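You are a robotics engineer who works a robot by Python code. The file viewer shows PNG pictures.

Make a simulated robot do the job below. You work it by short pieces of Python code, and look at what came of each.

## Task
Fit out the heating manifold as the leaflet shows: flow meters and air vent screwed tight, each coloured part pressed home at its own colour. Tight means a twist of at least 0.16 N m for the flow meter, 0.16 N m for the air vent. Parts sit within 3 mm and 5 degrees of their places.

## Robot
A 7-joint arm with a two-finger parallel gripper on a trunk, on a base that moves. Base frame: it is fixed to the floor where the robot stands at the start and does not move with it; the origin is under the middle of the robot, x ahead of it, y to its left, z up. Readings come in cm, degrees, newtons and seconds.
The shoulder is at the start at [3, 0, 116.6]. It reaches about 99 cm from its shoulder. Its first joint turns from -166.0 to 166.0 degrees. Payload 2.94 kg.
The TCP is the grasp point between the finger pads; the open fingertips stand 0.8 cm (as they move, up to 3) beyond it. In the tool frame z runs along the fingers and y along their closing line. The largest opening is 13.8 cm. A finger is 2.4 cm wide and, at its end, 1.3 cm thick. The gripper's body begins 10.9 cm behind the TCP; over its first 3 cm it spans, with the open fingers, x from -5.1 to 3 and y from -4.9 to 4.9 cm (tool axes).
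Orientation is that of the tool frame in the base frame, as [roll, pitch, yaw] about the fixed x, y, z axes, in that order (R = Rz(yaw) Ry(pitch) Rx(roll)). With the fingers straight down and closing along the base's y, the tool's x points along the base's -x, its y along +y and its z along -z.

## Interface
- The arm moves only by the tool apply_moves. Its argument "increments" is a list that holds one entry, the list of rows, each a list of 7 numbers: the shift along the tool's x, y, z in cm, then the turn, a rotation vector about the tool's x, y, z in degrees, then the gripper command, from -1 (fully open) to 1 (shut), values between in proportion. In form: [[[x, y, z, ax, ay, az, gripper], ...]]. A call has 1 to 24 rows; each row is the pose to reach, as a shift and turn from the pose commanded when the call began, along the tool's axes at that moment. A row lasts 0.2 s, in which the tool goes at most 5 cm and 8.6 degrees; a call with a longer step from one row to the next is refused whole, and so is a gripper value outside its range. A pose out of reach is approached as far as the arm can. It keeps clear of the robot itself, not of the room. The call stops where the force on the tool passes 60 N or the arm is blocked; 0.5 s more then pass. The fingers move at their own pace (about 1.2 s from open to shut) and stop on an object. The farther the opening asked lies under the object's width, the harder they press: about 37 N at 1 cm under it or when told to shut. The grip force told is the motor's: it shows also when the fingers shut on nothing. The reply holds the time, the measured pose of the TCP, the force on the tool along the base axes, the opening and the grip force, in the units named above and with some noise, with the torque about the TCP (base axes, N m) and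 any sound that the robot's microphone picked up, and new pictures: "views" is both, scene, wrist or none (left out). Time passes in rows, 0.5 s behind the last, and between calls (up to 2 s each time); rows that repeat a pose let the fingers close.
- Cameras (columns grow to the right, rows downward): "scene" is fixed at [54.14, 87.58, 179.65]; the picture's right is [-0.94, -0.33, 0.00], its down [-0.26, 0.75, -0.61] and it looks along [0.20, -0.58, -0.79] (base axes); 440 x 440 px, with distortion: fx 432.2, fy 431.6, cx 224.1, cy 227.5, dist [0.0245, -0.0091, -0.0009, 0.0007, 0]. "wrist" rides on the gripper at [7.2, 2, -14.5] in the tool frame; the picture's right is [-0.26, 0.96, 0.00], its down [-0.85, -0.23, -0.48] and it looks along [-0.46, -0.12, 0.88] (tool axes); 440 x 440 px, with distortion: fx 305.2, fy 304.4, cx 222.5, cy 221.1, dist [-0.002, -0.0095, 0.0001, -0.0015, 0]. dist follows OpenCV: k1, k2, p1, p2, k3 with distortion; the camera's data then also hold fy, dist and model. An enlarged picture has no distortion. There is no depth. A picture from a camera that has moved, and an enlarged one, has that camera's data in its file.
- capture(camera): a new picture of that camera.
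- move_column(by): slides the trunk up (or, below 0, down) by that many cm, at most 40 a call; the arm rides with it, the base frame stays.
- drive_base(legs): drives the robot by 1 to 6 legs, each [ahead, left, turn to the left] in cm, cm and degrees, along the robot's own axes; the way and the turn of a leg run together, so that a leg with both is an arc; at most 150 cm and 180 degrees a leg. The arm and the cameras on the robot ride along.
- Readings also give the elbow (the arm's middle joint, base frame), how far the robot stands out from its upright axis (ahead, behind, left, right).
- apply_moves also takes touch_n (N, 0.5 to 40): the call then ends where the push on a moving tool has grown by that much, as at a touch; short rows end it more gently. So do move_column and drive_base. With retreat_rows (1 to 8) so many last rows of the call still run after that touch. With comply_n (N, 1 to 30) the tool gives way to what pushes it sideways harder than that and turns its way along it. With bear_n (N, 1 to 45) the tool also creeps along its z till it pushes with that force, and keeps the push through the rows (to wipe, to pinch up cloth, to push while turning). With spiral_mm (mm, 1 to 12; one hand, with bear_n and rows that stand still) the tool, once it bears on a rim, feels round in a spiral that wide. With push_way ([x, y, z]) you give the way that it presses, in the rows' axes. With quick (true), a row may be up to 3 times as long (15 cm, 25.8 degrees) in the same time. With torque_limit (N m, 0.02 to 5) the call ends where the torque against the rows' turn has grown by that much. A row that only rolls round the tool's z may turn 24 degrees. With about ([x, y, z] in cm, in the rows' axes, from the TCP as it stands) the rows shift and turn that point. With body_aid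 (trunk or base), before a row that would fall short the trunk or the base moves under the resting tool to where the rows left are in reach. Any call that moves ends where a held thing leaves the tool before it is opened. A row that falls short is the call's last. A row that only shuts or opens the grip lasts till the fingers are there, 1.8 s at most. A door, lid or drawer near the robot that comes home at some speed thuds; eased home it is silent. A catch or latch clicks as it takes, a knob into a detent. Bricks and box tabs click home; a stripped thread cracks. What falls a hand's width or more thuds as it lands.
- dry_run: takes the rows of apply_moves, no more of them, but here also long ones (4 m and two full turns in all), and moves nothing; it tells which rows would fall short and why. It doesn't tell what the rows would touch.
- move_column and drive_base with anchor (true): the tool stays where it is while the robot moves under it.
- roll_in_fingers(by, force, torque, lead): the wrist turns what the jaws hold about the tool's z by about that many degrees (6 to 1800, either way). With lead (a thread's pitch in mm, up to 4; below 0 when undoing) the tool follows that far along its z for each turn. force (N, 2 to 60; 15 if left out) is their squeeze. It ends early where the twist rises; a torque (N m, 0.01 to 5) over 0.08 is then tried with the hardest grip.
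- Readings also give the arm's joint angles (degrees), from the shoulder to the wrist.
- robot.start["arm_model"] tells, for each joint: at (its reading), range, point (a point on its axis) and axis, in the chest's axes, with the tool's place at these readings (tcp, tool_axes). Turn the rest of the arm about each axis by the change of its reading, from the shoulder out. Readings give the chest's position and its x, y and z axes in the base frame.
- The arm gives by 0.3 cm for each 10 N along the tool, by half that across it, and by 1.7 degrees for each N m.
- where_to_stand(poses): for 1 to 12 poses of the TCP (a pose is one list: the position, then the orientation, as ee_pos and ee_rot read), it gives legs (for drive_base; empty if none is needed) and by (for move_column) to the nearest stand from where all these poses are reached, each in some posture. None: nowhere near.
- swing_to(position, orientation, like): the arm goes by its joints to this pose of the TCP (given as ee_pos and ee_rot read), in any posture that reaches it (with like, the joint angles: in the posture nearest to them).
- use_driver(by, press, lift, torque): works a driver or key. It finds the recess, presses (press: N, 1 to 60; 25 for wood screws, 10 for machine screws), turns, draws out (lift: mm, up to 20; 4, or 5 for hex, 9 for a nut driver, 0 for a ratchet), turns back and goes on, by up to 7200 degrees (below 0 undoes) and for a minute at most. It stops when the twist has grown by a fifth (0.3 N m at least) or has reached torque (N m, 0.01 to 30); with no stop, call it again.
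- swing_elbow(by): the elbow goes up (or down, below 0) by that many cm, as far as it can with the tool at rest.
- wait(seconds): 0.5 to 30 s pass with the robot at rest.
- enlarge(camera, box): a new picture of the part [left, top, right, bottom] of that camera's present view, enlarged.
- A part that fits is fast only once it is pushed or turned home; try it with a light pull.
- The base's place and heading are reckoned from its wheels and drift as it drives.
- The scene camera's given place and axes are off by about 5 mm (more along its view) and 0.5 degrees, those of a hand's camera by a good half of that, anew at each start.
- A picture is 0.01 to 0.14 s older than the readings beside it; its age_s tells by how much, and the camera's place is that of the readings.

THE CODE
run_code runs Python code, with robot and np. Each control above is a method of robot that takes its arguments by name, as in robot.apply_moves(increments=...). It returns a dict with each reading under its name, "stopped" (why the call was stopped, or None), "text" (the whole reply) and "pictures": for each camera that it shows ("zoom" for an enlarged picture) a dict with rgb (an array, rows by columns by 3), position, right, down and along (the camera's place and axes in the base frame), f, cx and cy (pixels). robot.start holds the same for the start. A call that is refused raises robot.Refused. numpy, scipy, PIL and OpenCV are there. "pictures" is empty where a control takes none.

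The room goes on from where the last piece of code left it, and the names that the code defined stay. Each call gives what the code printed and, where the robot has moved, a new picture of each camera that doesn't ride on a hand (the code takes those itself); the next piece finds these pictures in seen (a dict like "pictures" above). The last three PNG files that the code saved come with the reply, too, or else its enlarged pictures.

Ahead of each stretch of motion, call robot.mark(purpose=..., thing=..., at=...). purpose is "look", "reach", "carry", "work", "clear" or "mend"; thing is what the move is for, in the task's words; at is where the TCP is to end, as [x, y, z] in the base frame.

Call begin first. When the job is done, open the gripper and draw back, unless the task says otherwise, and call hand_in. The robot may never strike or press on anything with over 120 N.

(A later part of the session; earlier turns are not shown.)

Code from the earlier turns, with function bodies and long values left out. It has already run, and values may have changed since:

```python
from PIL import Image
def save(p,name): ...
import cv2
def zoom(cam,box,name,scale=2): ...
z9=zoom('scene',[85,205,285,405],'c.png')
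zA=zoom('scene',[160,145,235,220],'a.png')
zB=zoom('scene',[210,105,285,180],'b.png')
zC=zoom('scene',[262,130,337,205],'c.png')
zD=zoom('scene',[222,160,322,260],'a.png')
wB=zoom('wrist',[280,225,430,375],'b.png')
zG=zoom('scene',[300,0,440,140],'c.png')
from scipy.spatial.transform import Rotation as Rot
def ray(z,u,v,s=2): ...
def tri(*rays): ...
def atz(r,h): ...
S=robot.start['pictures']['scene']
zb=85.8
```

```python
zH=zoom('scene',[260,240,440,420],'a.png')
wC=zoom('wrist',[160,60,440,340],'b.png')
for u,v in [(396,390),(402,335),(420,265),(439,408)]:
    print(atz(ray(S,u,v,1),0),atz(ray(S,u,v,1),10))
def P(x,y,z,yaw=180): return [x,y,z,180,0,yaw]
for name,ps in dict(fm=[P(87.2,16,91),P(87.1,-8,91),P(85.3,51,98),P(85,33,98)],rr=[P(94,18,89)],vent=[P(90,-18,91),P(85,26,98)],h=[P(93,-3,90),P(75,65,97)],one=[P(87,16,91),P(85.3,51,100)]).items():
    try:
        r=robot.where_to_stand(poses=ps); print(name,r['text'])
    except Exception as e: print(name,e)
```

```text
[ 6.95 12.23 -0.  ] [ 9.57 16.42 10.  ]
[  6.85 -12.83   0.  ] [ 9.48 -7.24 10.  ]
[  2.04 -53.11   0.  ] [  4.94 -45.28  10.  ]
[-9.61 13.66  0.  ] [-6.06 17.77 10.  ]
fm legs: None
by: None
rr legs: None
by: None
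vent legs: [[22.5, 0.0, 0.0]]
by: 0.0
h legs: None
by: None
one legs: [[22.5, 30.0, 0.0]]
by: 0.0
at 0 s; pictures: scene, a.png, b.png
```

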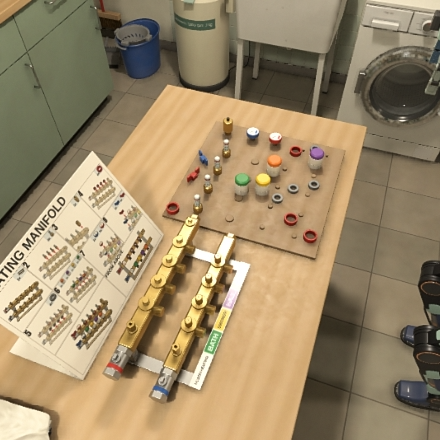

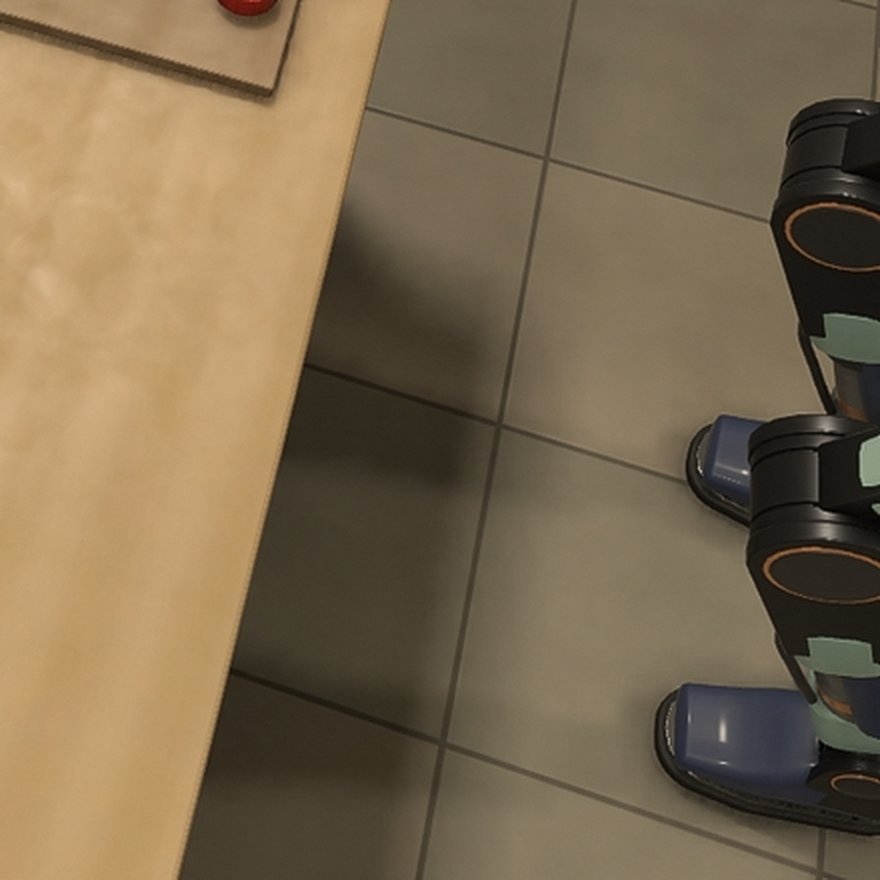

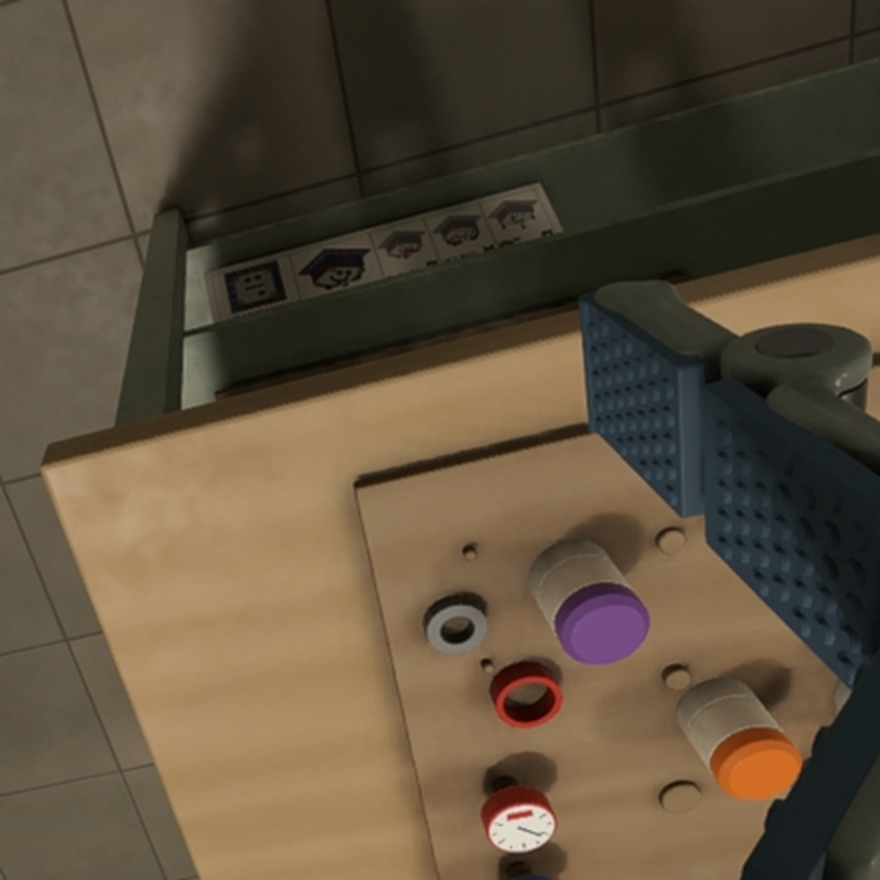

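```python
def aty(r,y):
    o,d=r; return o+d*(y-o[1])/d[1]
def atx(r,x):
    o,d=r; return o+d*(x-o[0])/d[0]
print('leg foot',atz(ray(wC,160,210),0),atz(ray(wC,183,209),0))
for x in (50,51,52,53):
  print(x,'low shelf',atx(ray(wC,400,178),x),'mid shelf',atx(ray(wC,400,278),x),'leg top',atx(ray(wC,120,425),x))
print('knees',aty(ray(zH,775,225),-9),aty(ray(zH,750,560),15),aty(ray(zH,790,120),-16),aty(ray(zH,750,440),9))
for x in (70,72,73,74,75):
    for dz in (0,):
        r=robot.where_to_stand(poses=[P(x,0,90)]); print(x,r['text'].replace('\n',' '))
for x in (84,86,88,90,92,94,96):
        r=robot.where_to_stand(poses=[P(x,18,90)]); print(x,r['text'].replace('\n',' '))
```

```text
leg foot [ 53.33 -36.5    0.  ] [ 53.99 -33.57   0.  ]
50 low shelf [ 50.   -11.25  35.91] mid shelf [ 50.   -16.85  65.34] leg top [ 50.   -35.09  78.41]
51 low shelf [ 51.   -10.51  31.18] mid shelf [ 51.   -16.4   62.14] leg top [ 51.   -35.59  75.88]
52 low shelf [52.   -9.78 26.44] mid shelf [ 52.   -15.96  58.93] leg top [ 52.   -36.09  73.35]
53 low shelf [53.   -9.04 21.71] mid shelf [ 53.   -15.51  55.72] leg top [ 53.   -36.59  70.82]
knees [14.74 -9.   44.4 ] [12.93 15.   39.34] [ 15.38 -16.    47.94] [15.14  9.   44.54]
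70 legs: [[15.0, 0.0, 0.0]] by: 0.0
72 legs: [[15.0, 0.0, 0.0]] by: 0.0
73 legs: [[15.0, 0.0, 0.0]] by: 0.0
74 legs: [[15.0, 0.0, 0.0]] by: 0.0
75 legs: [[15.0, 0.0, 0.0]] by: 0.0
84 legs: [[22.5, 15.0, 0.0]] by: 0.0
86 legs: [[22.5, 15.0, 0.0]] by: 0.0
88 legs: [[22.5, 15.0, 0.0]] by: 0.0
90 legs: [[22.5, 15.0, 0.0]] by: 0.0
92 legs: [[22.5, 15.0, 0.0]] by: 0.0
94 legs: None by: None
96 legs: None by: None
at 0 s; pictures: scene
```

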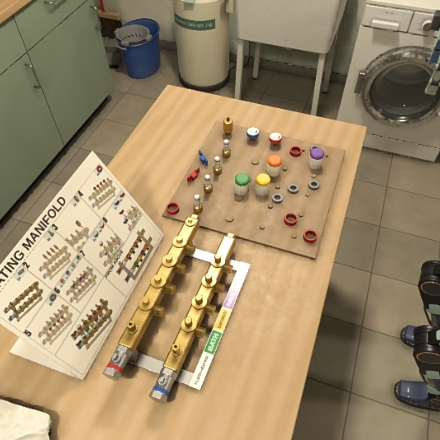

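```python
def Rof(rpy): return Rot.from_euler('xyz',rpy,degrees=True).as_matrix()
def Rdown(yaw):  # yaw 0: camera on the robot's side, closing along base y
    return Rot.from_euler('z',yaw,degrees=True).as_matrix()@np.diag([-1.,1,-1])
st=dict(p=np.array(robot.start['ee_pos']),R=Rof(robot.start['ee_rot']),g=-1.0)
def row(p,R,g,p0=None,R0=None):
    p0=st['p'] if p0 is None else p0; R0=st['R'] if R0 is None else R0
    return [*map(float,R0.T@(np.array(p)-p0)),*map(float,Rot.from_matrix(R0.T@R).as_rotvec(degrees=True)),float(g)]
for x in (66,68,70,71,72,73,74,75):
    r=robot.dry_run(increments=[[row([x,0,90],Rdown(0),-1)]]); print(x,r['text'])
print(r.keys())
print(atx(ray(S,92,151,1),102.8))
```

```text
66 every row is in reach
68 every row is in reach
70 every row is in reach
71 every row is in reach
72 every row is in reach
73 every row is in reach
74 every row is in reach
75 would fall short: row 1 (row 1: the arm is stretched; short by 0.8 cm and 0.0 degrees; no clear posture reaches the last pose from here; it does with the base 10.0 cm ahead and 0.0 to the left; it does with the tool turned by [0.0, -15.0, 0.0] degrees about the base axes; with body_aid the robot looks for a place from which the rows are in reach)
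dict_keys(['stopped', 'text', 'would fall short', 'pictures'])
[102.8   32.59 117.7 ]
at 0 s; pictures: scene
```

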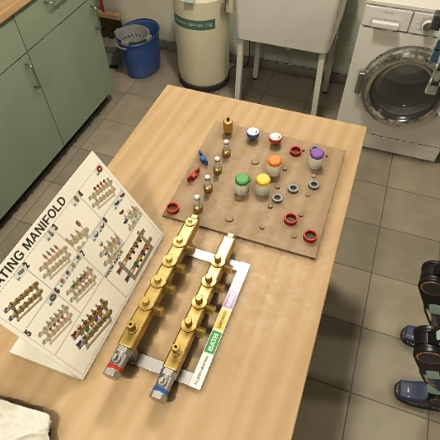

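```python
def hires(cam,box=(0,0,440,440),k=3):
    """tiles of enlarged pictures joined to one undistorted picture"""
    l,t,r_,b=box; side=440/k
    nx=max(1,int(np.ceil((r_-l)/(side*0.94)-0.07))); ny=max(1,int(np.ceil((b-t)/(side*0.94)-0.07)))
    xs=np.linspace(l,r_-side,nx) if nx>1 else [min(max((l+r_-side)/2,0),440-side)]
    ys=np.linspace(t,b-side,ny) if ny>1 else [min(max((t+b-side)/2,0),440-side)]
    tiles=[]
    for y in ys:
        for x in xs:
            tiles.append(robot.enlarge(camera=cam,box=[int(round(x)),int(round(y)),min(440,int(round(x)+round(side))),min(440,int(round(y)+round(side)))])['pictures']['zoom'])
    f=np.mean([z['f'] for z in tiles])
    x0=min(-z['cx']/z['f'] for z in tiles); x1=max((439-z['cx'])/z['f'] for z in tiles)
    y0=min(-z['cy']/z['f'] for z in tiles); y1=max((439-z['cy'])/z['f'] for z in tiles)
    W=int((x1-x0)*f)+1;H=int((y1-y0)*f)+1; cx=-x0*f; cy=-y0*f
    acc=np.zeros((H,W,3),np.float32); wt=np.zeros((H,W),np.float32)
    e=np.minimum(np.arange(440),np.arange(440)[::-1]).astype(np.float32); w0=np.minimum(np.minimum.outer(e,e),10)+0.01
    for z in tiles:
        s=f/z['f']; M=np.array([[s,0,cx-s*z['cx']],[0,s,cy-s*z['cy']]])
        w=cv2.warpAffine(w0,M,(W,H)); acc+=cv2.warpAffine(z['rgb'].astype(np.float32),M,(W,H),flags=cv2.INTER_CUBIC,borderMode=cv2.BORDER_REPLICATE)*w[...,None]; wt+=w
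    out=dict(rgb=np.clip(acc/np.maximum(wt,1e-6)[...,None],0,255).astype(np.uint8),f=f,cx=cx,cy=cy,cam=cam)
    for kx in('position','right','down','along'): out[kx]=np.mean([z[kx] for z in tiles],0)
    out['spread']=np.std([z['position'] for z in tiles],0)
    return out
import time
t0=time.time()
SC0=hires('scene',(90,100,360,410),k=5); print(SC0['rgb'].shape,time.time()-t0)
W0=hires('wrist',k=3); print(W0['rgb'].shape,W0['spread'],W0['position'],time.time()-t0)
for i in range(3):
    r=robot.capture(camera='wrist'); print(r['text'][:300],r['pictures']['wrist']['position'])
save(SC0,'a.png'); save(W0,'b.png')
```

```text
(1549, 1349, 3) 14.567058801651001
(1324, 1320, 3) [0. 0. 0.] [ 30.73 -25.42 127.12] 26.211223602294922
taken [ 30.73 -25.42 127.12]
taken [ 30.73 -25.42 127.12]
taken [ 30.73 -25.42 127.12]
at 0 s; pictures: a.png, b.png
```

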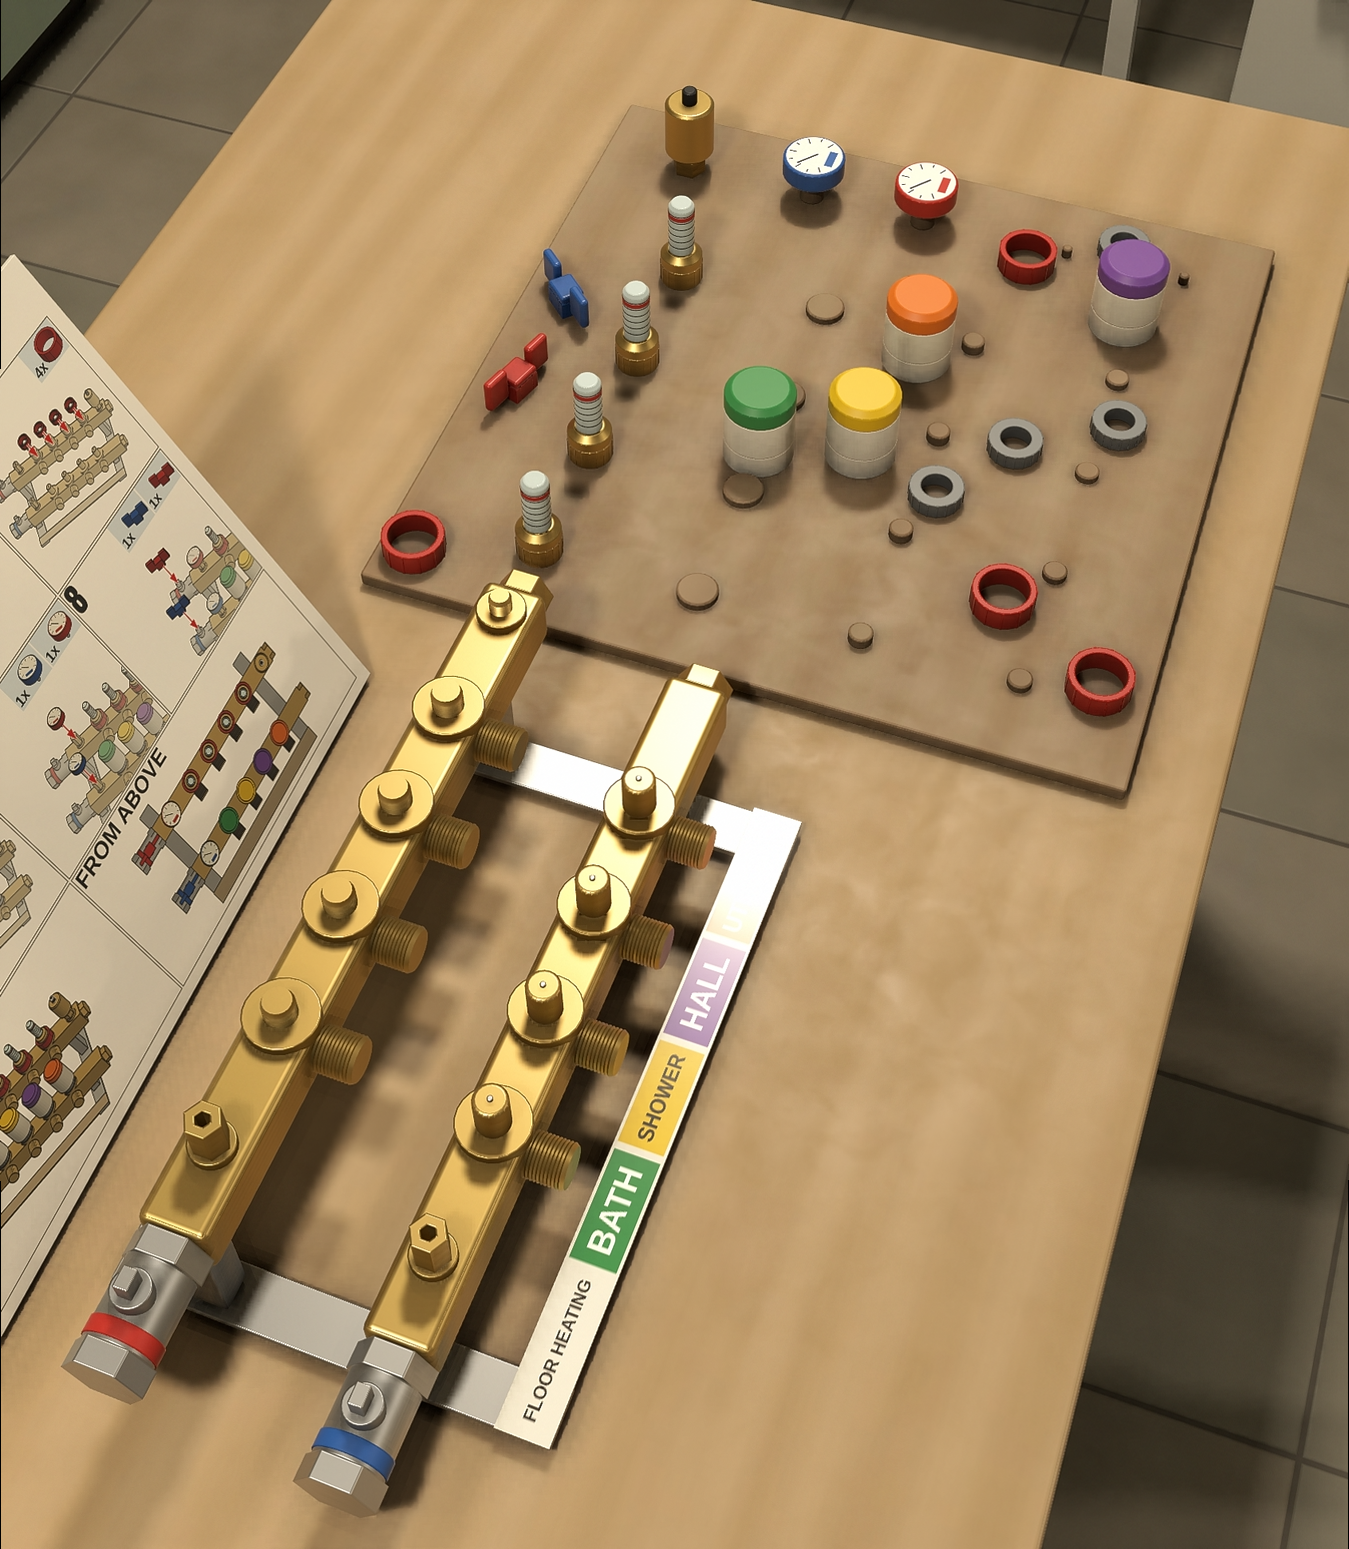

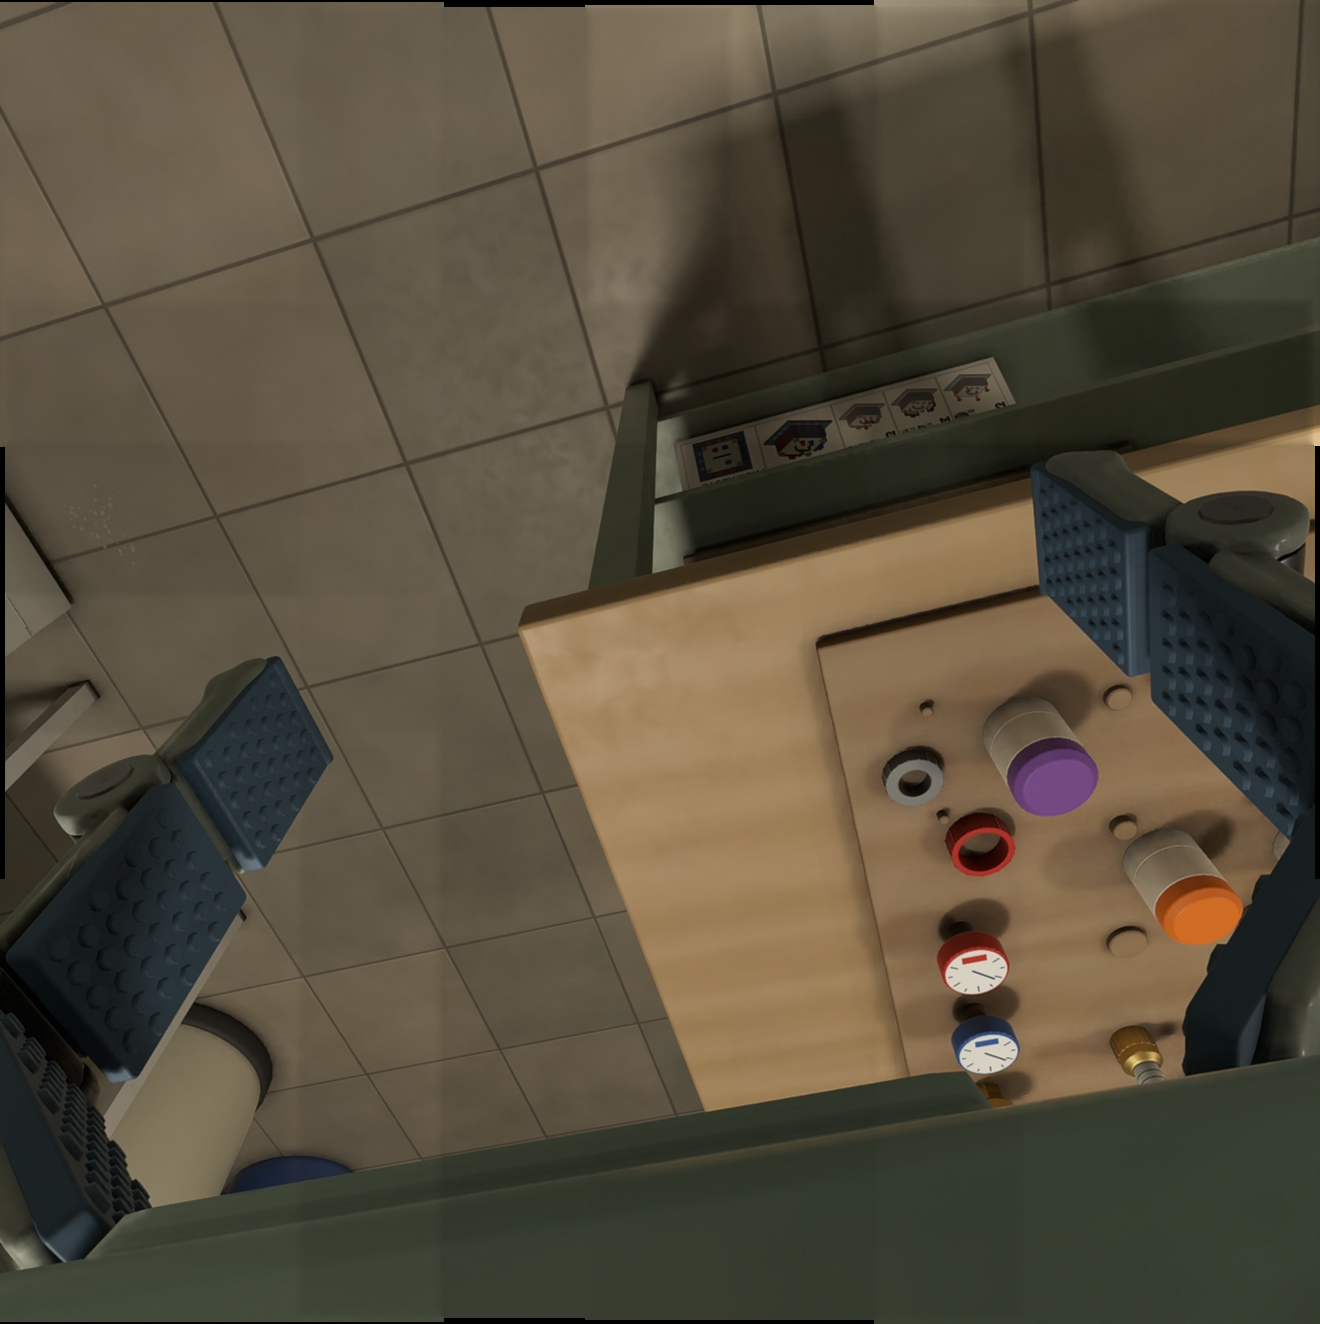

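```python
LOG=[]
def upd(r,show=True):
    st['p']=np.array(r['ee_pos'],float); st['R']=Rof(r['ee_rot']); st['r']=r; LOG.append({k:v for k,v in r.items() if k!='pictures'})
    if show: print('t',r['t'],'pos',r['ee_pos'],'rot',r['ee_rot'],'F',r['ft_force'],'T',r['ft_torque'],'w',r['width'],'gf',r['gripper_force'],'| stop:',r['stopped'], {k:v for k,v in r.items() if k not in KNOWN})
    return r
KNOWN=set(robot.start.keys())
W0['p']=st['p'].copy(); W0['R']=st['R'].copy()
robot.mark(purpose='reach',thing='flow meter',at=[62,-13,117.6])
r=upd(robot.move_column(by=5))
r=upd(robot.drive_base(legs=[[23.5,14,0]]))
print(r['text'])
```

```text
t 1.2 pos [37.76, -27.3, 117.47] rot [180.0, 0.1, 180.0] F [0.4, -0.7, -0.4] T [-0.01, 0.02, 0.01] w 13.8 gf 0.0 | stop: None {}
t 3.4 pos [61.15, -13.32, 117.67] rot [-179.9, 0.0, -179.8] F [0.1, 0.2, 0.5] T [0.02, -0.02, 0.0] w 13.8 gf 0.1 | stop: None {}
t: 3.4
ee_pos: [61.15, -13.32, 117.67]
ee_rot: [-179.9, 0.0, -179.8]
ft_force: [0.1, 0.2, 0.5]
ft_torque: [0.02, -0.02, 0.0]
width: 13.8
gripper_force: 0.1
joint angles: [27.2, 12.4, -12.5, 102.1, 2.9, 65.8, -40.6]
elbow: [35.54, 7.97, 155.92]
trunk travel left (down, up): [-43.7, 1.7]
robot x, y, heading: [23.05, 13.78, 0.2]
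stands out: [42.9, 28.3, 28.3, 36.5]
chest position: [23.12, 13.9, 121.66]
chest axes: [[1.0, 0.0038, -0.0001], [-0.0038, 1.0, -0.0001], [0.0001, 0.0001, 1.0]]
at 3 s; pictures: scene
```

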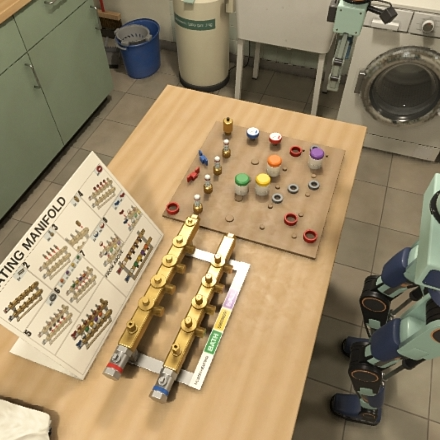

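```python
VIEWS={'W0':W0,'SC0':SC0}
def look(name,box=(0,0,440,440),k=3,sv='a.png'):
    z=hires('wrist',box,k); z['p']=st['p'].copy(); z['R']=st['R'].copy(); z['w']=st['r']['width']; VIEWS[name]=z
    if sv: save(z,sv)
    Rc=np.array([z['right'],z['down'],z['along']]).T
    print(name,z['rgb'].shape,'cam in tool',(st['R'].T@(z['position']-st['p'])).round(2),'rot',Rot.from_matrix(st['R'].T@Rc).as_euler('xyz',degrees=True).round(2),'spread',z['spread'])
    return z
W1=look('W1',(120,60,440,380))
Rc=np.array([W0['right'],W0['down'],W0['along']]).T
print((W0['R'].T@(W0['position']-W0['p'])),Rot.from_matrix(W0['R'].T@Rc).as_euler('xyz',degrees=True))
zz=zoom('scene',[270,170,440,440],'b.png')
```

```text
W1 (963, 957, 3) cam in tool [  7.16   1.96 -14.51] rot [-28.35   0.07 105.19] spread [0. 0. 0.]
[  7.19   1.85 -14.53] [-28.31  -0.08 105.24]
at 3 s; pictures: a.png, b.png
```

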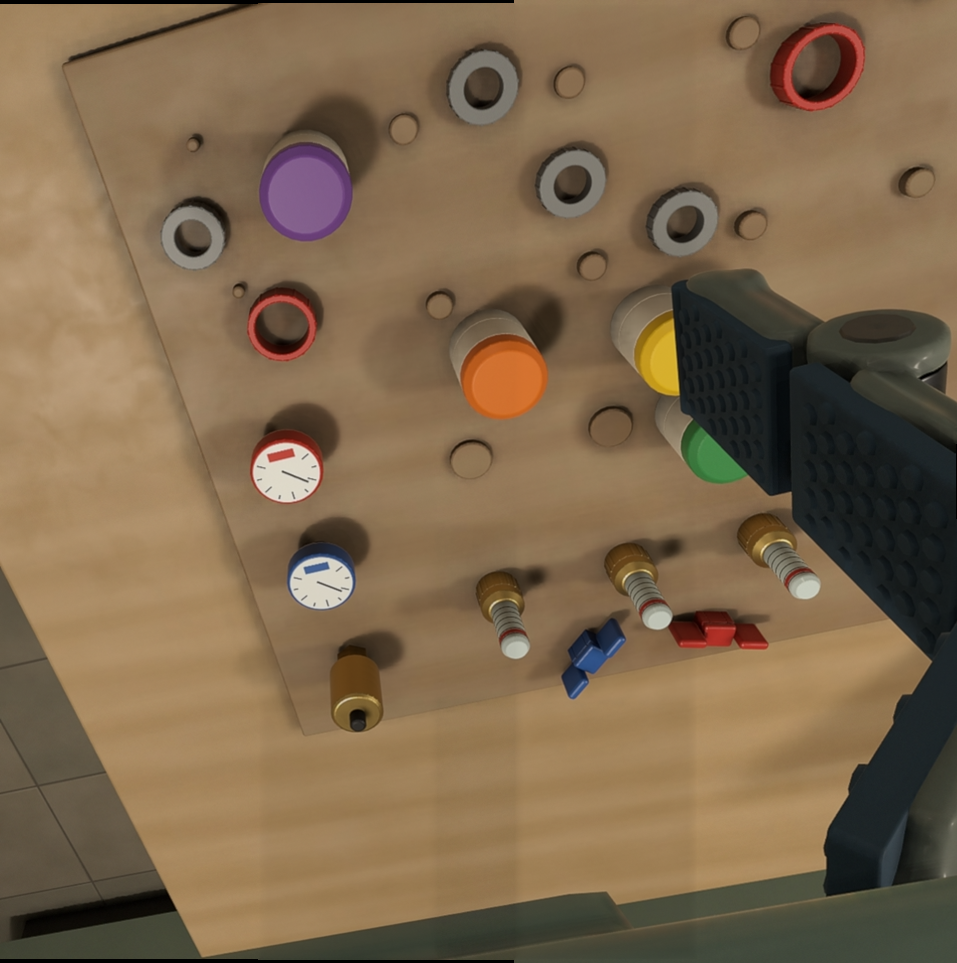

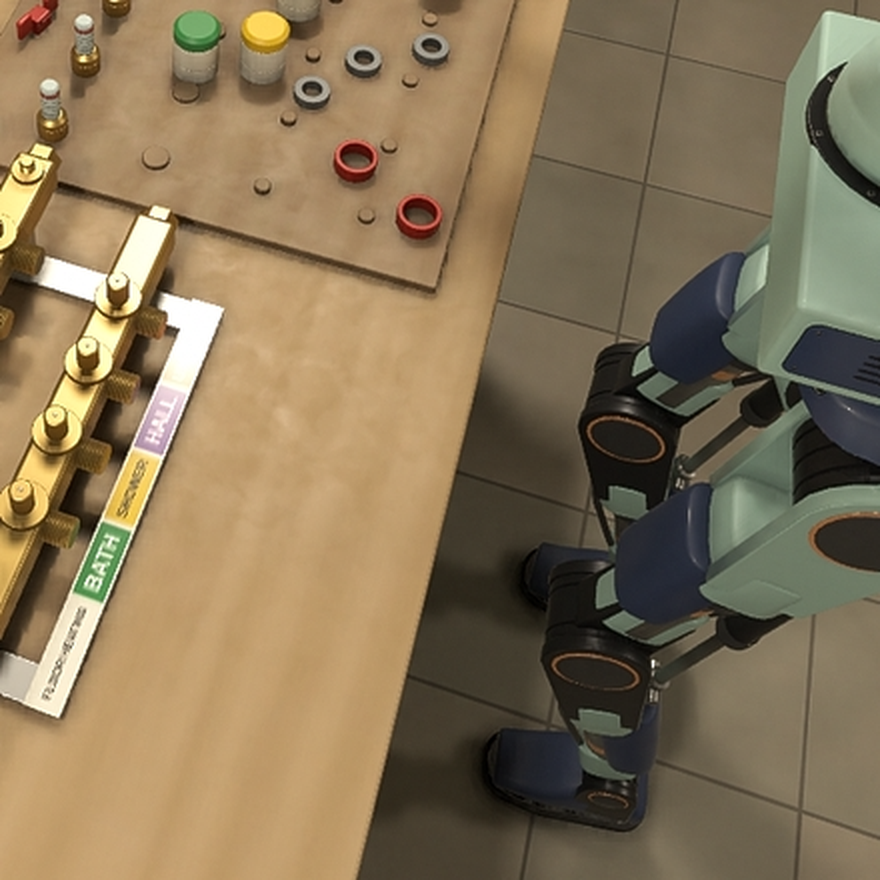

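```python
def proj(z,P):
    P=np.atleast_2d(P)-z['position']; a=P@z['along']
    return np.stack([z['cx']+z['f']*(P@z['right'])/a, z['cy']+z['f']*(P@z['down'])/a],-1)
def R1(z,u,v): return ray(z,u,v,1)
pts=dict(
 purple=dict(SC0=(1134,261),W1=(306,194)), orange=dict(SC0=(922,297),W1=(504,378)),
 rth=dict(SC0=(926,181),W1=(287,472)), bth=dict(SC0=(814,156),W1=(322,582)),
 rr2=dict(SC0=(1028,250),W1=(282,327)), rr3=dict(SC0=(1004,590),W1=(822,66)),
 g1=dict(SC0=(936,487),W1=(685,224)), g2=dict(SC0=(1015,438),W1=(572,184)), g3=dict(SC0=(1119,420),W1=(484,88)),
 p1=dict(SC0=(825,306),W1=(472,461)), p2=dict(SC0=(1117,377),W1=(405,129)), p3=dict(SC0=(1087,471),W1=(571,82)), p4=dict(SC0=(860,633),W1=(919,183)),
 vt=dict(SC0=(690,93),W1=(358,723)), fm4=dict(SC0=(681,204),W1=(516,648)), fm3=dict(SC0=(636,290),W1=(657,617)), fm2=dict(SC0=(587,381),W1=(806,587)),
 c1=dict(SC0=(632,105),W1=(305,735)), c2=dict(SC0=(1274,250),W1=(64,68)))
for n,o in pts.items():
    print(n,*tri(*[R1(VIEWS[k],*uv) for k,uv in o.items()]))
for x in (90,93,96,99):
    r=robot.where_to_stand(poses=[P(x,14,90)]); print(x,r['text'].replace('\n',' '))
```

```text
purple [ 60.79 -13.25  90.94] [0.63, 0.63]
orange [71.79 -6.18 90.9 ] [0.48, 0.48]
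rth [ 74.62 -17.87  89.61] [0.53, 0.53]
bth [ 81.9  -17.82  89.66] [0.48, 0.48]
rr2 [ 67.5  -16.26  87.34] [0.64, 0.64]
rr3 [62.23 10.65 86.8 ] [0.56, 0.56]
g1 [67.83  4.26 86.58] [0.6, 0.6]
g2 [64.47 -0.91 86.63] [0.6, 0.6]
g3 [59.09 -4.31 86.6 ] [0.66, 0.66]
p1 [78.15 -8.13 86.52] [0.56, 0.56]
p2 [59.96 -8.17 86.21] [0.64, 0.64]
p3 [59.98 -0.26 86.02] [0.63, 0.63]
p4 [68.99 15.58 86.1 ] [0.55, 0.55]
vt [ 90.18 -17.83  92.42] [0.42, 0.42]
fm4 [87.46 -8.16 91.97] [0.44, 0.44]
fm3 [87.55 -0.37 91.73] [0.43, 0.43]
fm2 [87.65  7.53 91.69] [0.42, 0.42]
c1 [ 95.88 -22.52  86.42] [0.39, 0.39]
c2 [ 53.13 -23.    85.7 ] [0.81, 0.81]
90 legs: [] by: 0.0
93 legs: [] by: 0.0
96 legs: None by: None
99 legs: None by: None
at 3 s; pictures: scene
```

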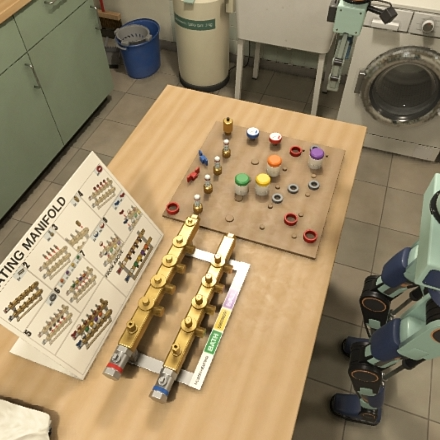

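```python
def crop(z,box,name,s=None,marks=None,gain=1.0):
    l,t,r_,b=[int(round(x)) for x in box]; im=Image.fromarray(z['rgb']).crop((l,t,r_,b))
    s=s or max(1,int(900/max(r_-l,b-t)))
    a=np.array(im.resize((im.width*s,im.height*s),Image.BICUBIC))
    if gain!=1: a=(255*(a/255.)**(1/gain)).astype(np.uint8)
    if marks is not None:
        for u,v in np.atleast_2d(marks):
            if np.isfinite(u): cv2.circle(a,(int(round((u-l+.5)*s-.5)),int(round((v-t+.5)*s-.5))),1,(0,255,0),-1)
    if name: Image.fromarray(a).save(name)
    return a
crop(W0,(140,630,360,890),'a.png',4,gain=1.6); crop(W0,(1000,430,1220,690),'b.png',4,gain=1.6)
def toolray(z,u,v):
    o,d=R1(z,u,v); return z['R'].T@(o-z['p']), z['R'].T@d
for uv in [(278,659),(332,757),(258,868),(178,765)]: print(aty(toolray(W0,*uv),-6.9))
for uv in [(1033,468),(1042,590),(1130,674),(1122,535)]: print(aty(toolray(W0,*uv),6.9))
```

```text
[ 1.69 -6.9  -0.16]
[-0.53 -6.9  -0.13]
[-0.36 -6.9  -3.49]
[ 1.87 -6.9  -3.76]
[1.18 6.9  1.11]
[-1.25  6.9   1.16]
[-1.03  6.9  -2.53]
[ 1.23  6.9  -2.42]
at 3 s; pictures: a.png, b.png
```

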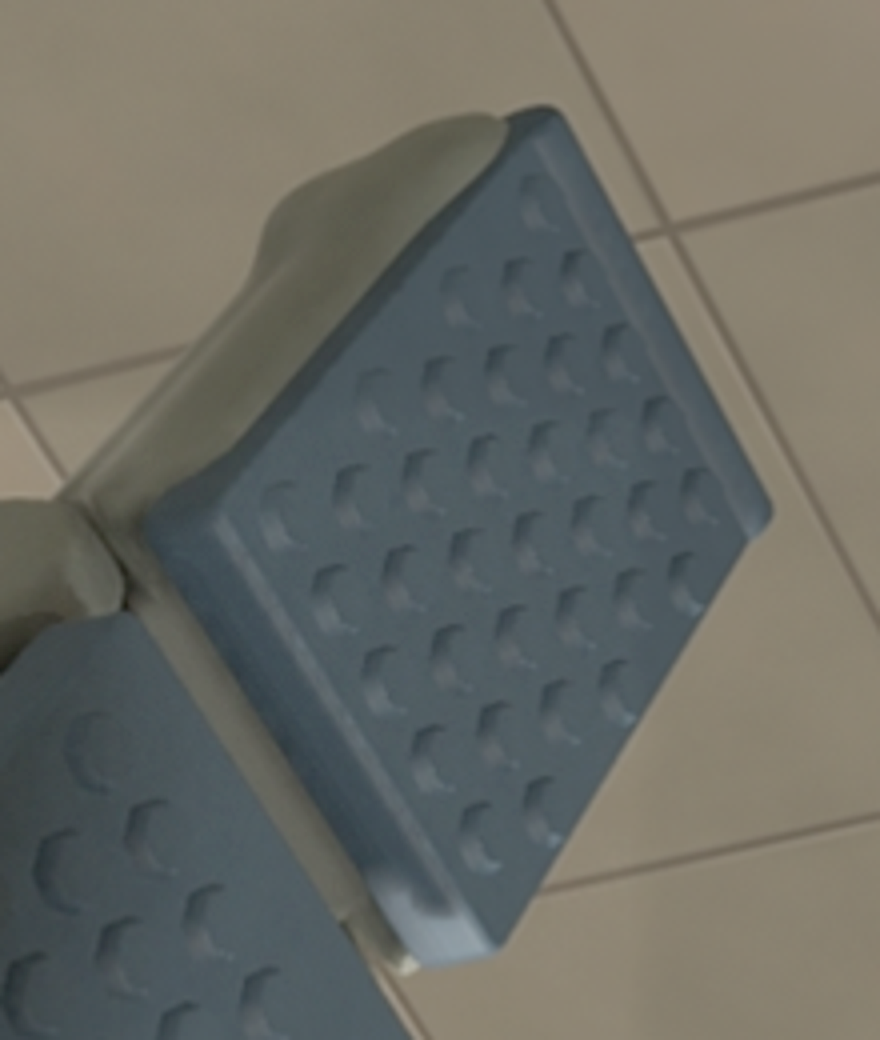

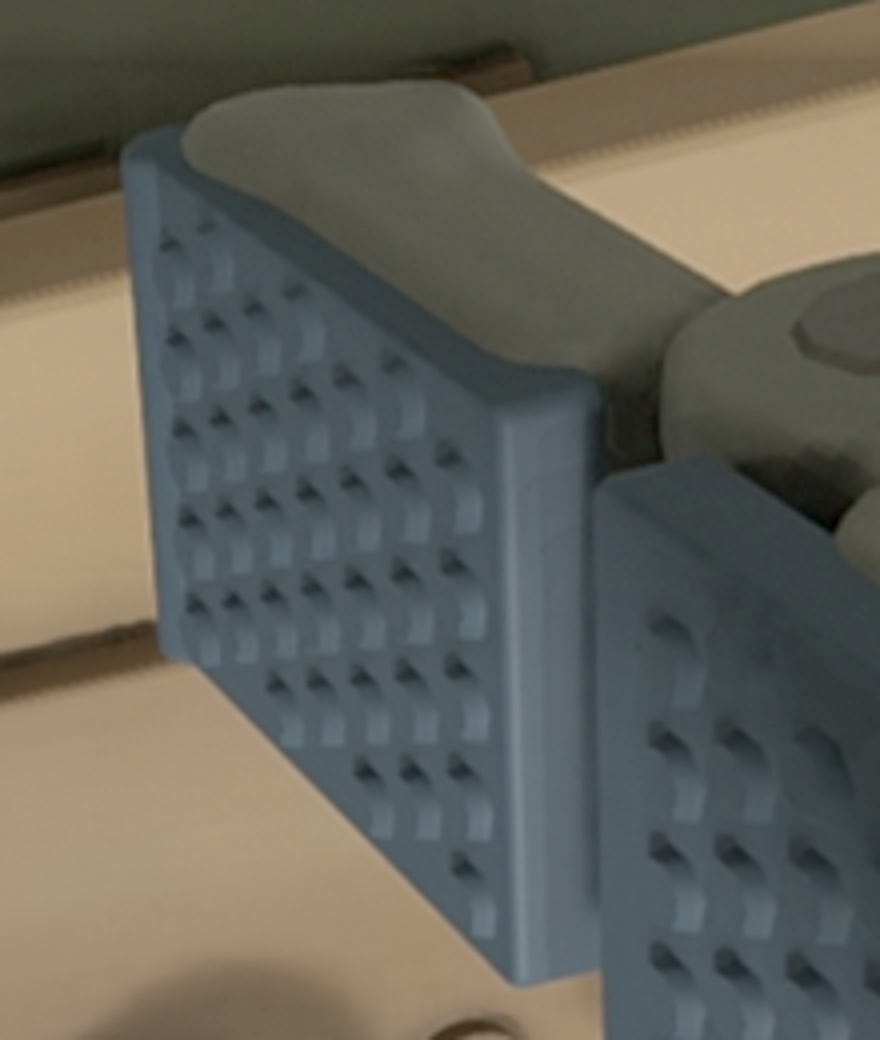

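```python
from scipy.spatial.transform import Slerp
T_TC=np.array([7.2,1.96,-14.5]); R_TC=Rot.from_euler('xyz',[-28.38,0,105.25],degrees=True).as_matrix()
def orth(M):
    U,_,V=np.linalg.svd(M); return U@V
def campose2tool(z):
    Rc=orth(np.array([z['right'],z['down'],z['along']]).T); R=Rc@R_TC.T
    return np.array(z['position'])-R@T_TC, R
def sync(show=True):
    z=robot.capture(camera='wrist')['pictures']['wrist']; p,R=campose2tool(z); st['pm']=p; st['Rm']=R
    if show: print('   cam-based pose',p.round(2),'tilt/yaw',Rot.from_matrix(R@Rdown(0).T).as_euler('xyz',degrees=True).round(2), '' if 'pc' not in st else ('meas-cmd',(p-st['pc']).round(2),Rot.from_matrix(R@st['Rc'].T).as_rotvec(degrees=True).round(2)))
    return p,R
def G(w): return float(np.clip(1-2*w/13.8,-1,1))
def path(pts,blend=4.0,n=400):
    pts=[np.array(p,float) for p in pts]; out=[pts[0]]
    for i in range(1,len(pts)-1):
        a,b,c=pts[i-1],pts[i],pts[i+1]; la=np.linalg.norm(b-a); lc=np.linalg.norm(c-b)
        if la<1e-6 or lc<1e-6: continue
        bl=blend[i-1] if np.ndim(blend) else blend
        p0=b+(a-b)/la*min(bl,la*(0.5 if i>1 else 0.7)); p2=b+(c-b)/lc*min(bl,lc*(0.5 if i<len(pts)-2 else 0.7))
        for t in np.linspace(0,1,20): out.append((1-t)**2*p0+2*t*(1-t)*b+t*t*p2)
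    out.append(pts[-1]); out=np.array(out)
    s=np.r_[0,np.cumsum(np.linalg.norm(np.diff(out,axis=0),axis=1))]
    return out,s
def plan(pts,R=None,g=None,v=4.0,blend=4.0,rspan=(0,1),gspan=(0,1),nmin=2):
    p0,R0,g0=st['pc'],st['Rc'],st['g']; R=R0 if R is None else R; g=g0 if g is None else g
    c,s=path([p0]+list(pts),blend); L=s[-1]
    rv=Rot.from_matrix(R0.T@R).as_rotvec(); ang=np.degrees(np.linalg.norm(rv))
    n=int(max(nmin,np.ceil(L/v*1.3),np.ceil(ang/8.0*1.3/(rspan[1]-rspan[0]))))
    def prof(t,a=0.23):
        t=np.clip(t,0,1); m=1/(1-a)
        return np.where(t<a,m*t*t/(2*a),np.where(t>1-a,1-m*(1-t)**2/(2*a),m*(t-a/2)))
    n=min(n,24); out=[]
    for i in range(1,n+1):
        t=i/n; u=float(prof(t))*L
        p=np.array([np.interp(u,s,c[:,k]) for k in range(3)]) if L>1e-9 else p0
        ur=float(prof((t-rspan[0])/(rspan[1]-rspan[0]))); ug=float(np.clip((t-gspan[0])/(gspan[1]-gspan[0]),0,1))
        out.append((p,R0@Rot.from_rotvec(rv*ur).as_matrix(),g0+(g-g0)*ug))
    return out
def run(poses,show=True,dry=False,**kw):
    rows=[row(p,R,g,st['pc'],st['Rc']) for p,R,g in poses]
    if dry:
        r=robot.dry_run(increments=[rows]); print(r['text']); return r
    r=upd(robot.apply_moves(increments=[rows],**kw),show)
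    st['pc'],st['Rc'],st['g']=poses[-1][0].copy(),poses[-1][1].copy(),poses[-1][2]
    sync(show)
    if r['stopped'] or any(k in kw for k in('bear_n','comply_n')): st['pc'],st['Rc']=st['pm'].copy(),st['Rm'].copy()
    return r
def go(pts,R=None,g=None,v=4.0,blend=4.0,rspan=(0,1),gspan=(0,1),nmin=2,**kw):
    return run(plan(pts,R,g,v,blend,rspan,gspan,nmin),**kw)
p,R=sync(); st['pc'],st['Rc']=p,R
robot.mark(purpose='reach',thing='flow meter',at=[87.8,16,89.3])
go([[79,9,113]],Rdown(0),G(5.5),dry=True)
r=go([[79,9,113]],Rdown(0),G(5.5))
W2=look('W2',(0,30,440,380))
```

```text
cam-based pose [ 61.19 -13.29 117.68] tilt/yaw [-0.03  0.01  0.26] 
every row is in reach
t 5.9 pos [78.85, 9.17, 112.87] rot [180.0, 0.1, 179.9] F [-0.3, -0.6, -0.2] T [0.02, -0.01, 0.01] w 5.45 gf 0.0 | stop: None {"joints allow a turn about the tool's z of": [220.0, -210.0]}
   cam-based pose [ 78.88   9.09 112.99] tilt/yaw [ 0.15 -0.12 -0.03] ('meas-cmd', array([-0.12,  0.09, -0.01]), array([ 0.15, -0.12, -0.03]))
W2 (1053, 1319, 3) cam in tool [  7.18   1.83 -14.62] rot [-28.36   0.16 105.18] spread [0. 0. 0.]
at 6 s; pictures: scene, a.png
```

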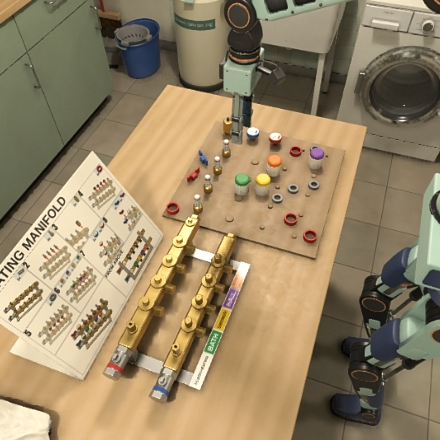

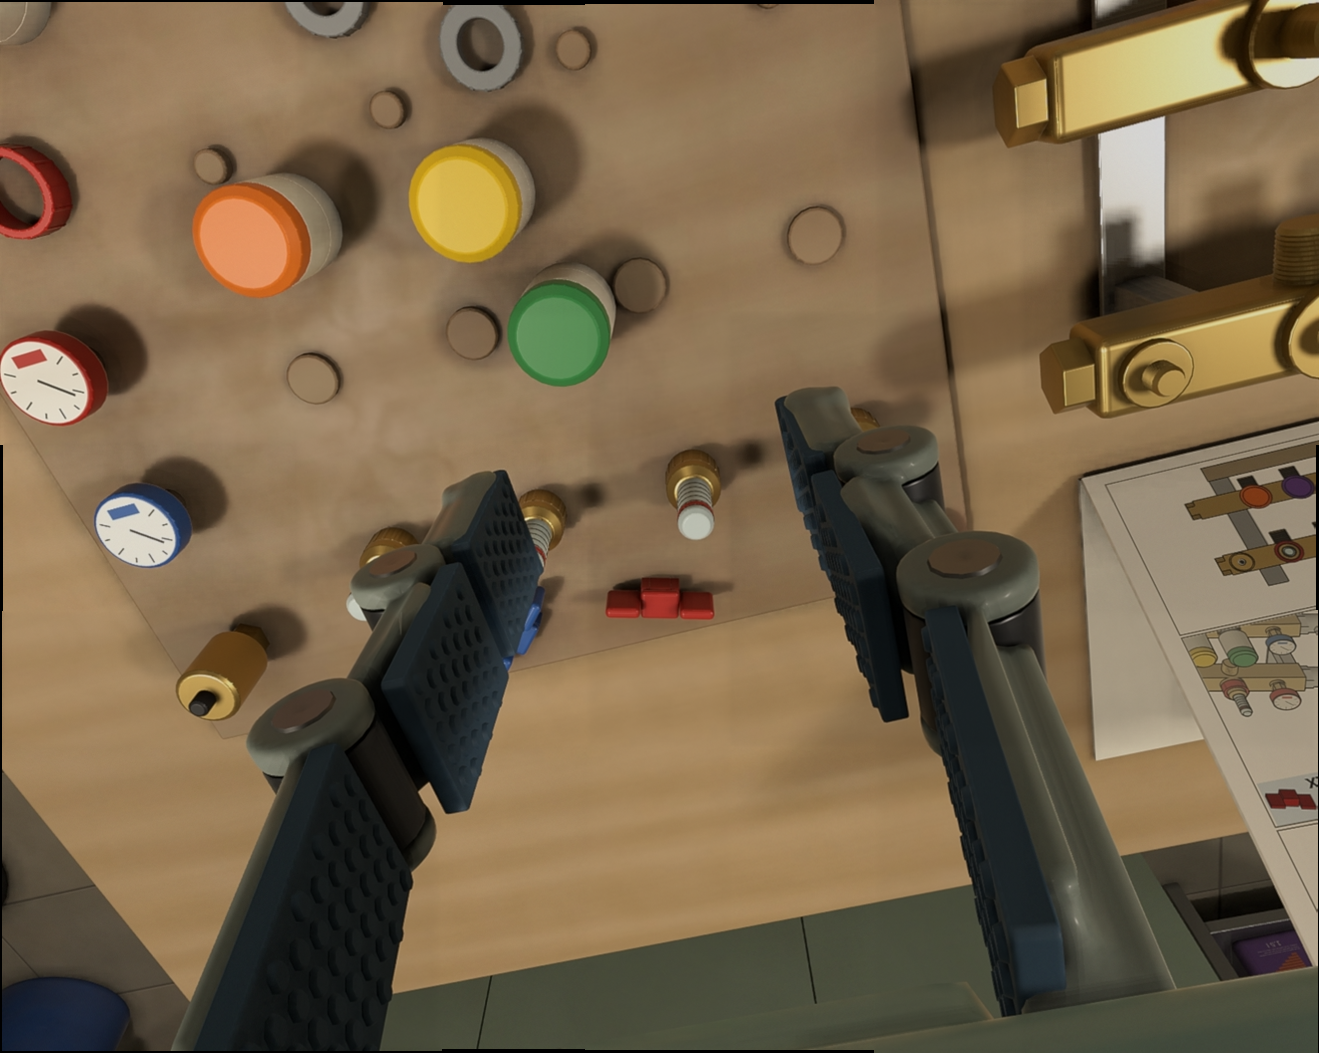

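```python
r=go([[87.0,15.4,106],[87.8,16,100.5]],Rdown(0),G(4.8))
W3=look('W3',(0,0,440,340))
```

```text
t 7.7 pos [87.75, 16.01, 100.35] rot [179.9, -0.4, 179.9] F [0.3, 0.4, -0.3] T [0.0, 0.05, 0.02] w 4.82 gf 0.0 | stop: None {"joints allow a turn about the tool's z of": [200.0, -200.0]}
   cam-based pose [ 87.77  16.1  100.51] tilt/yaw [-0.01  0.18 -0.02] ('meas-cmd', array([-0.03,  0.1 ,  0.01]), array([-0.01,  0.18, -0.02]))
W3 (1023, 1322, 3) cam in tool [  7.24   2.06 -14.63] rot [-28.62  -0.05 105.17] spread [0. 0. 0.]
at 8 s; pictures: scene, a.png
```

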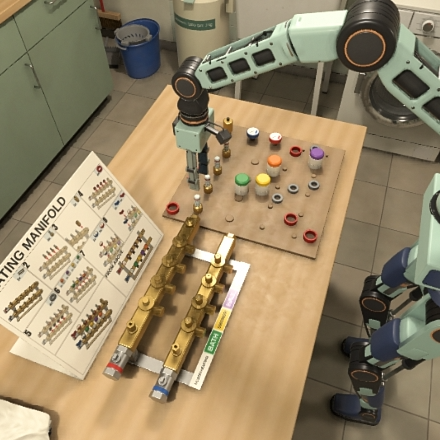

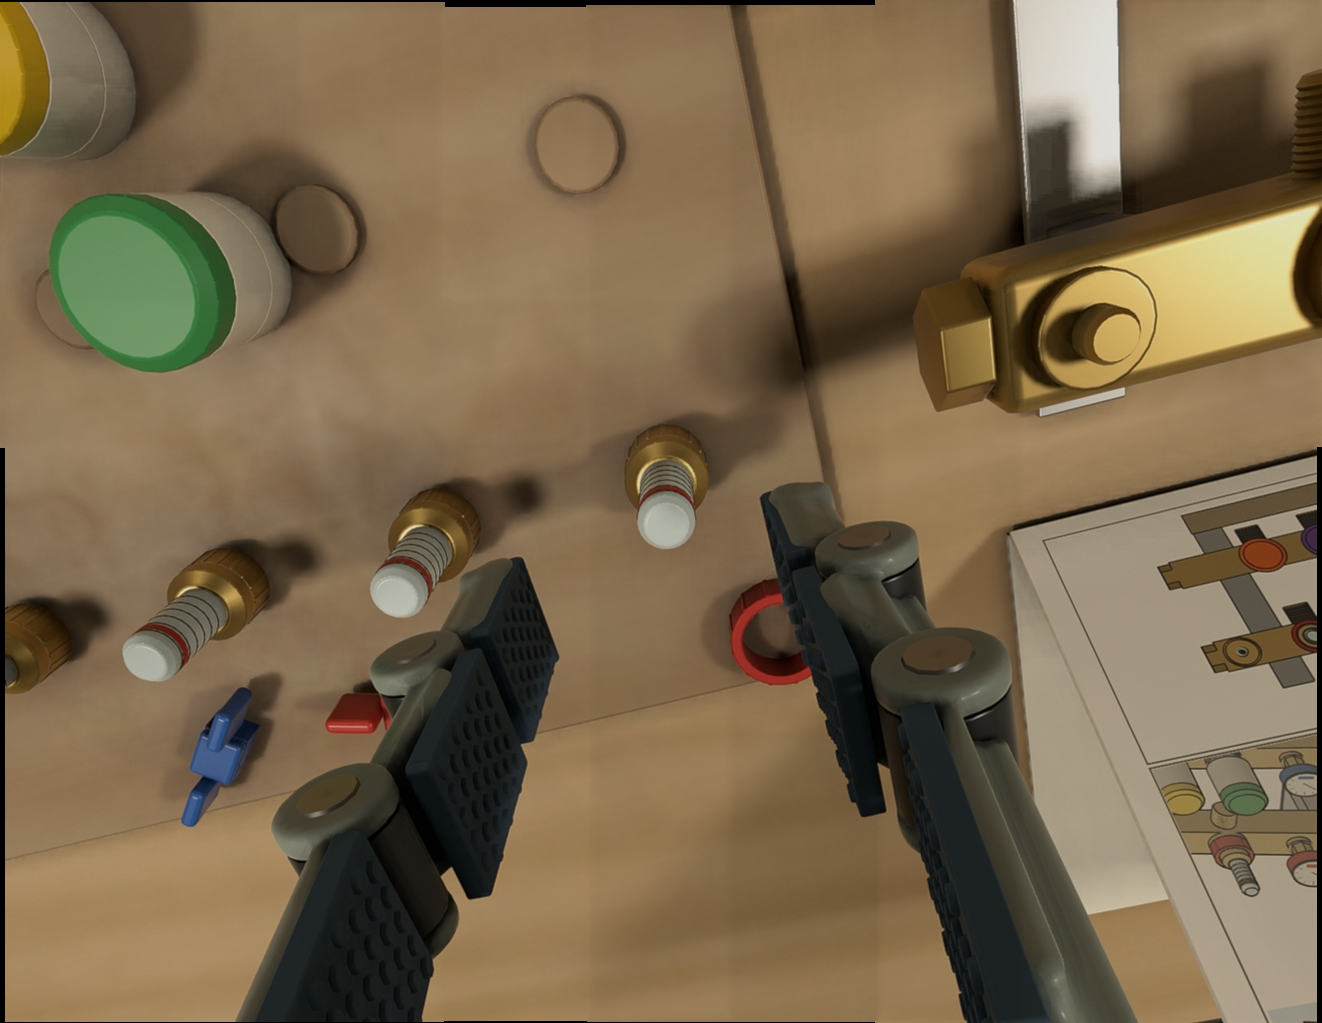

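```python
crop(W3,(360,530,580,770),'a.png',4,gain=1.8); crop(W3,(730,460,950,700),'b.png',4,gain=1.8); crop(W3,(590,400,750,570),'c.png',5,gain=1.2)
```

```text
at 8 s; pictures: a.png, b.png, c.png
```

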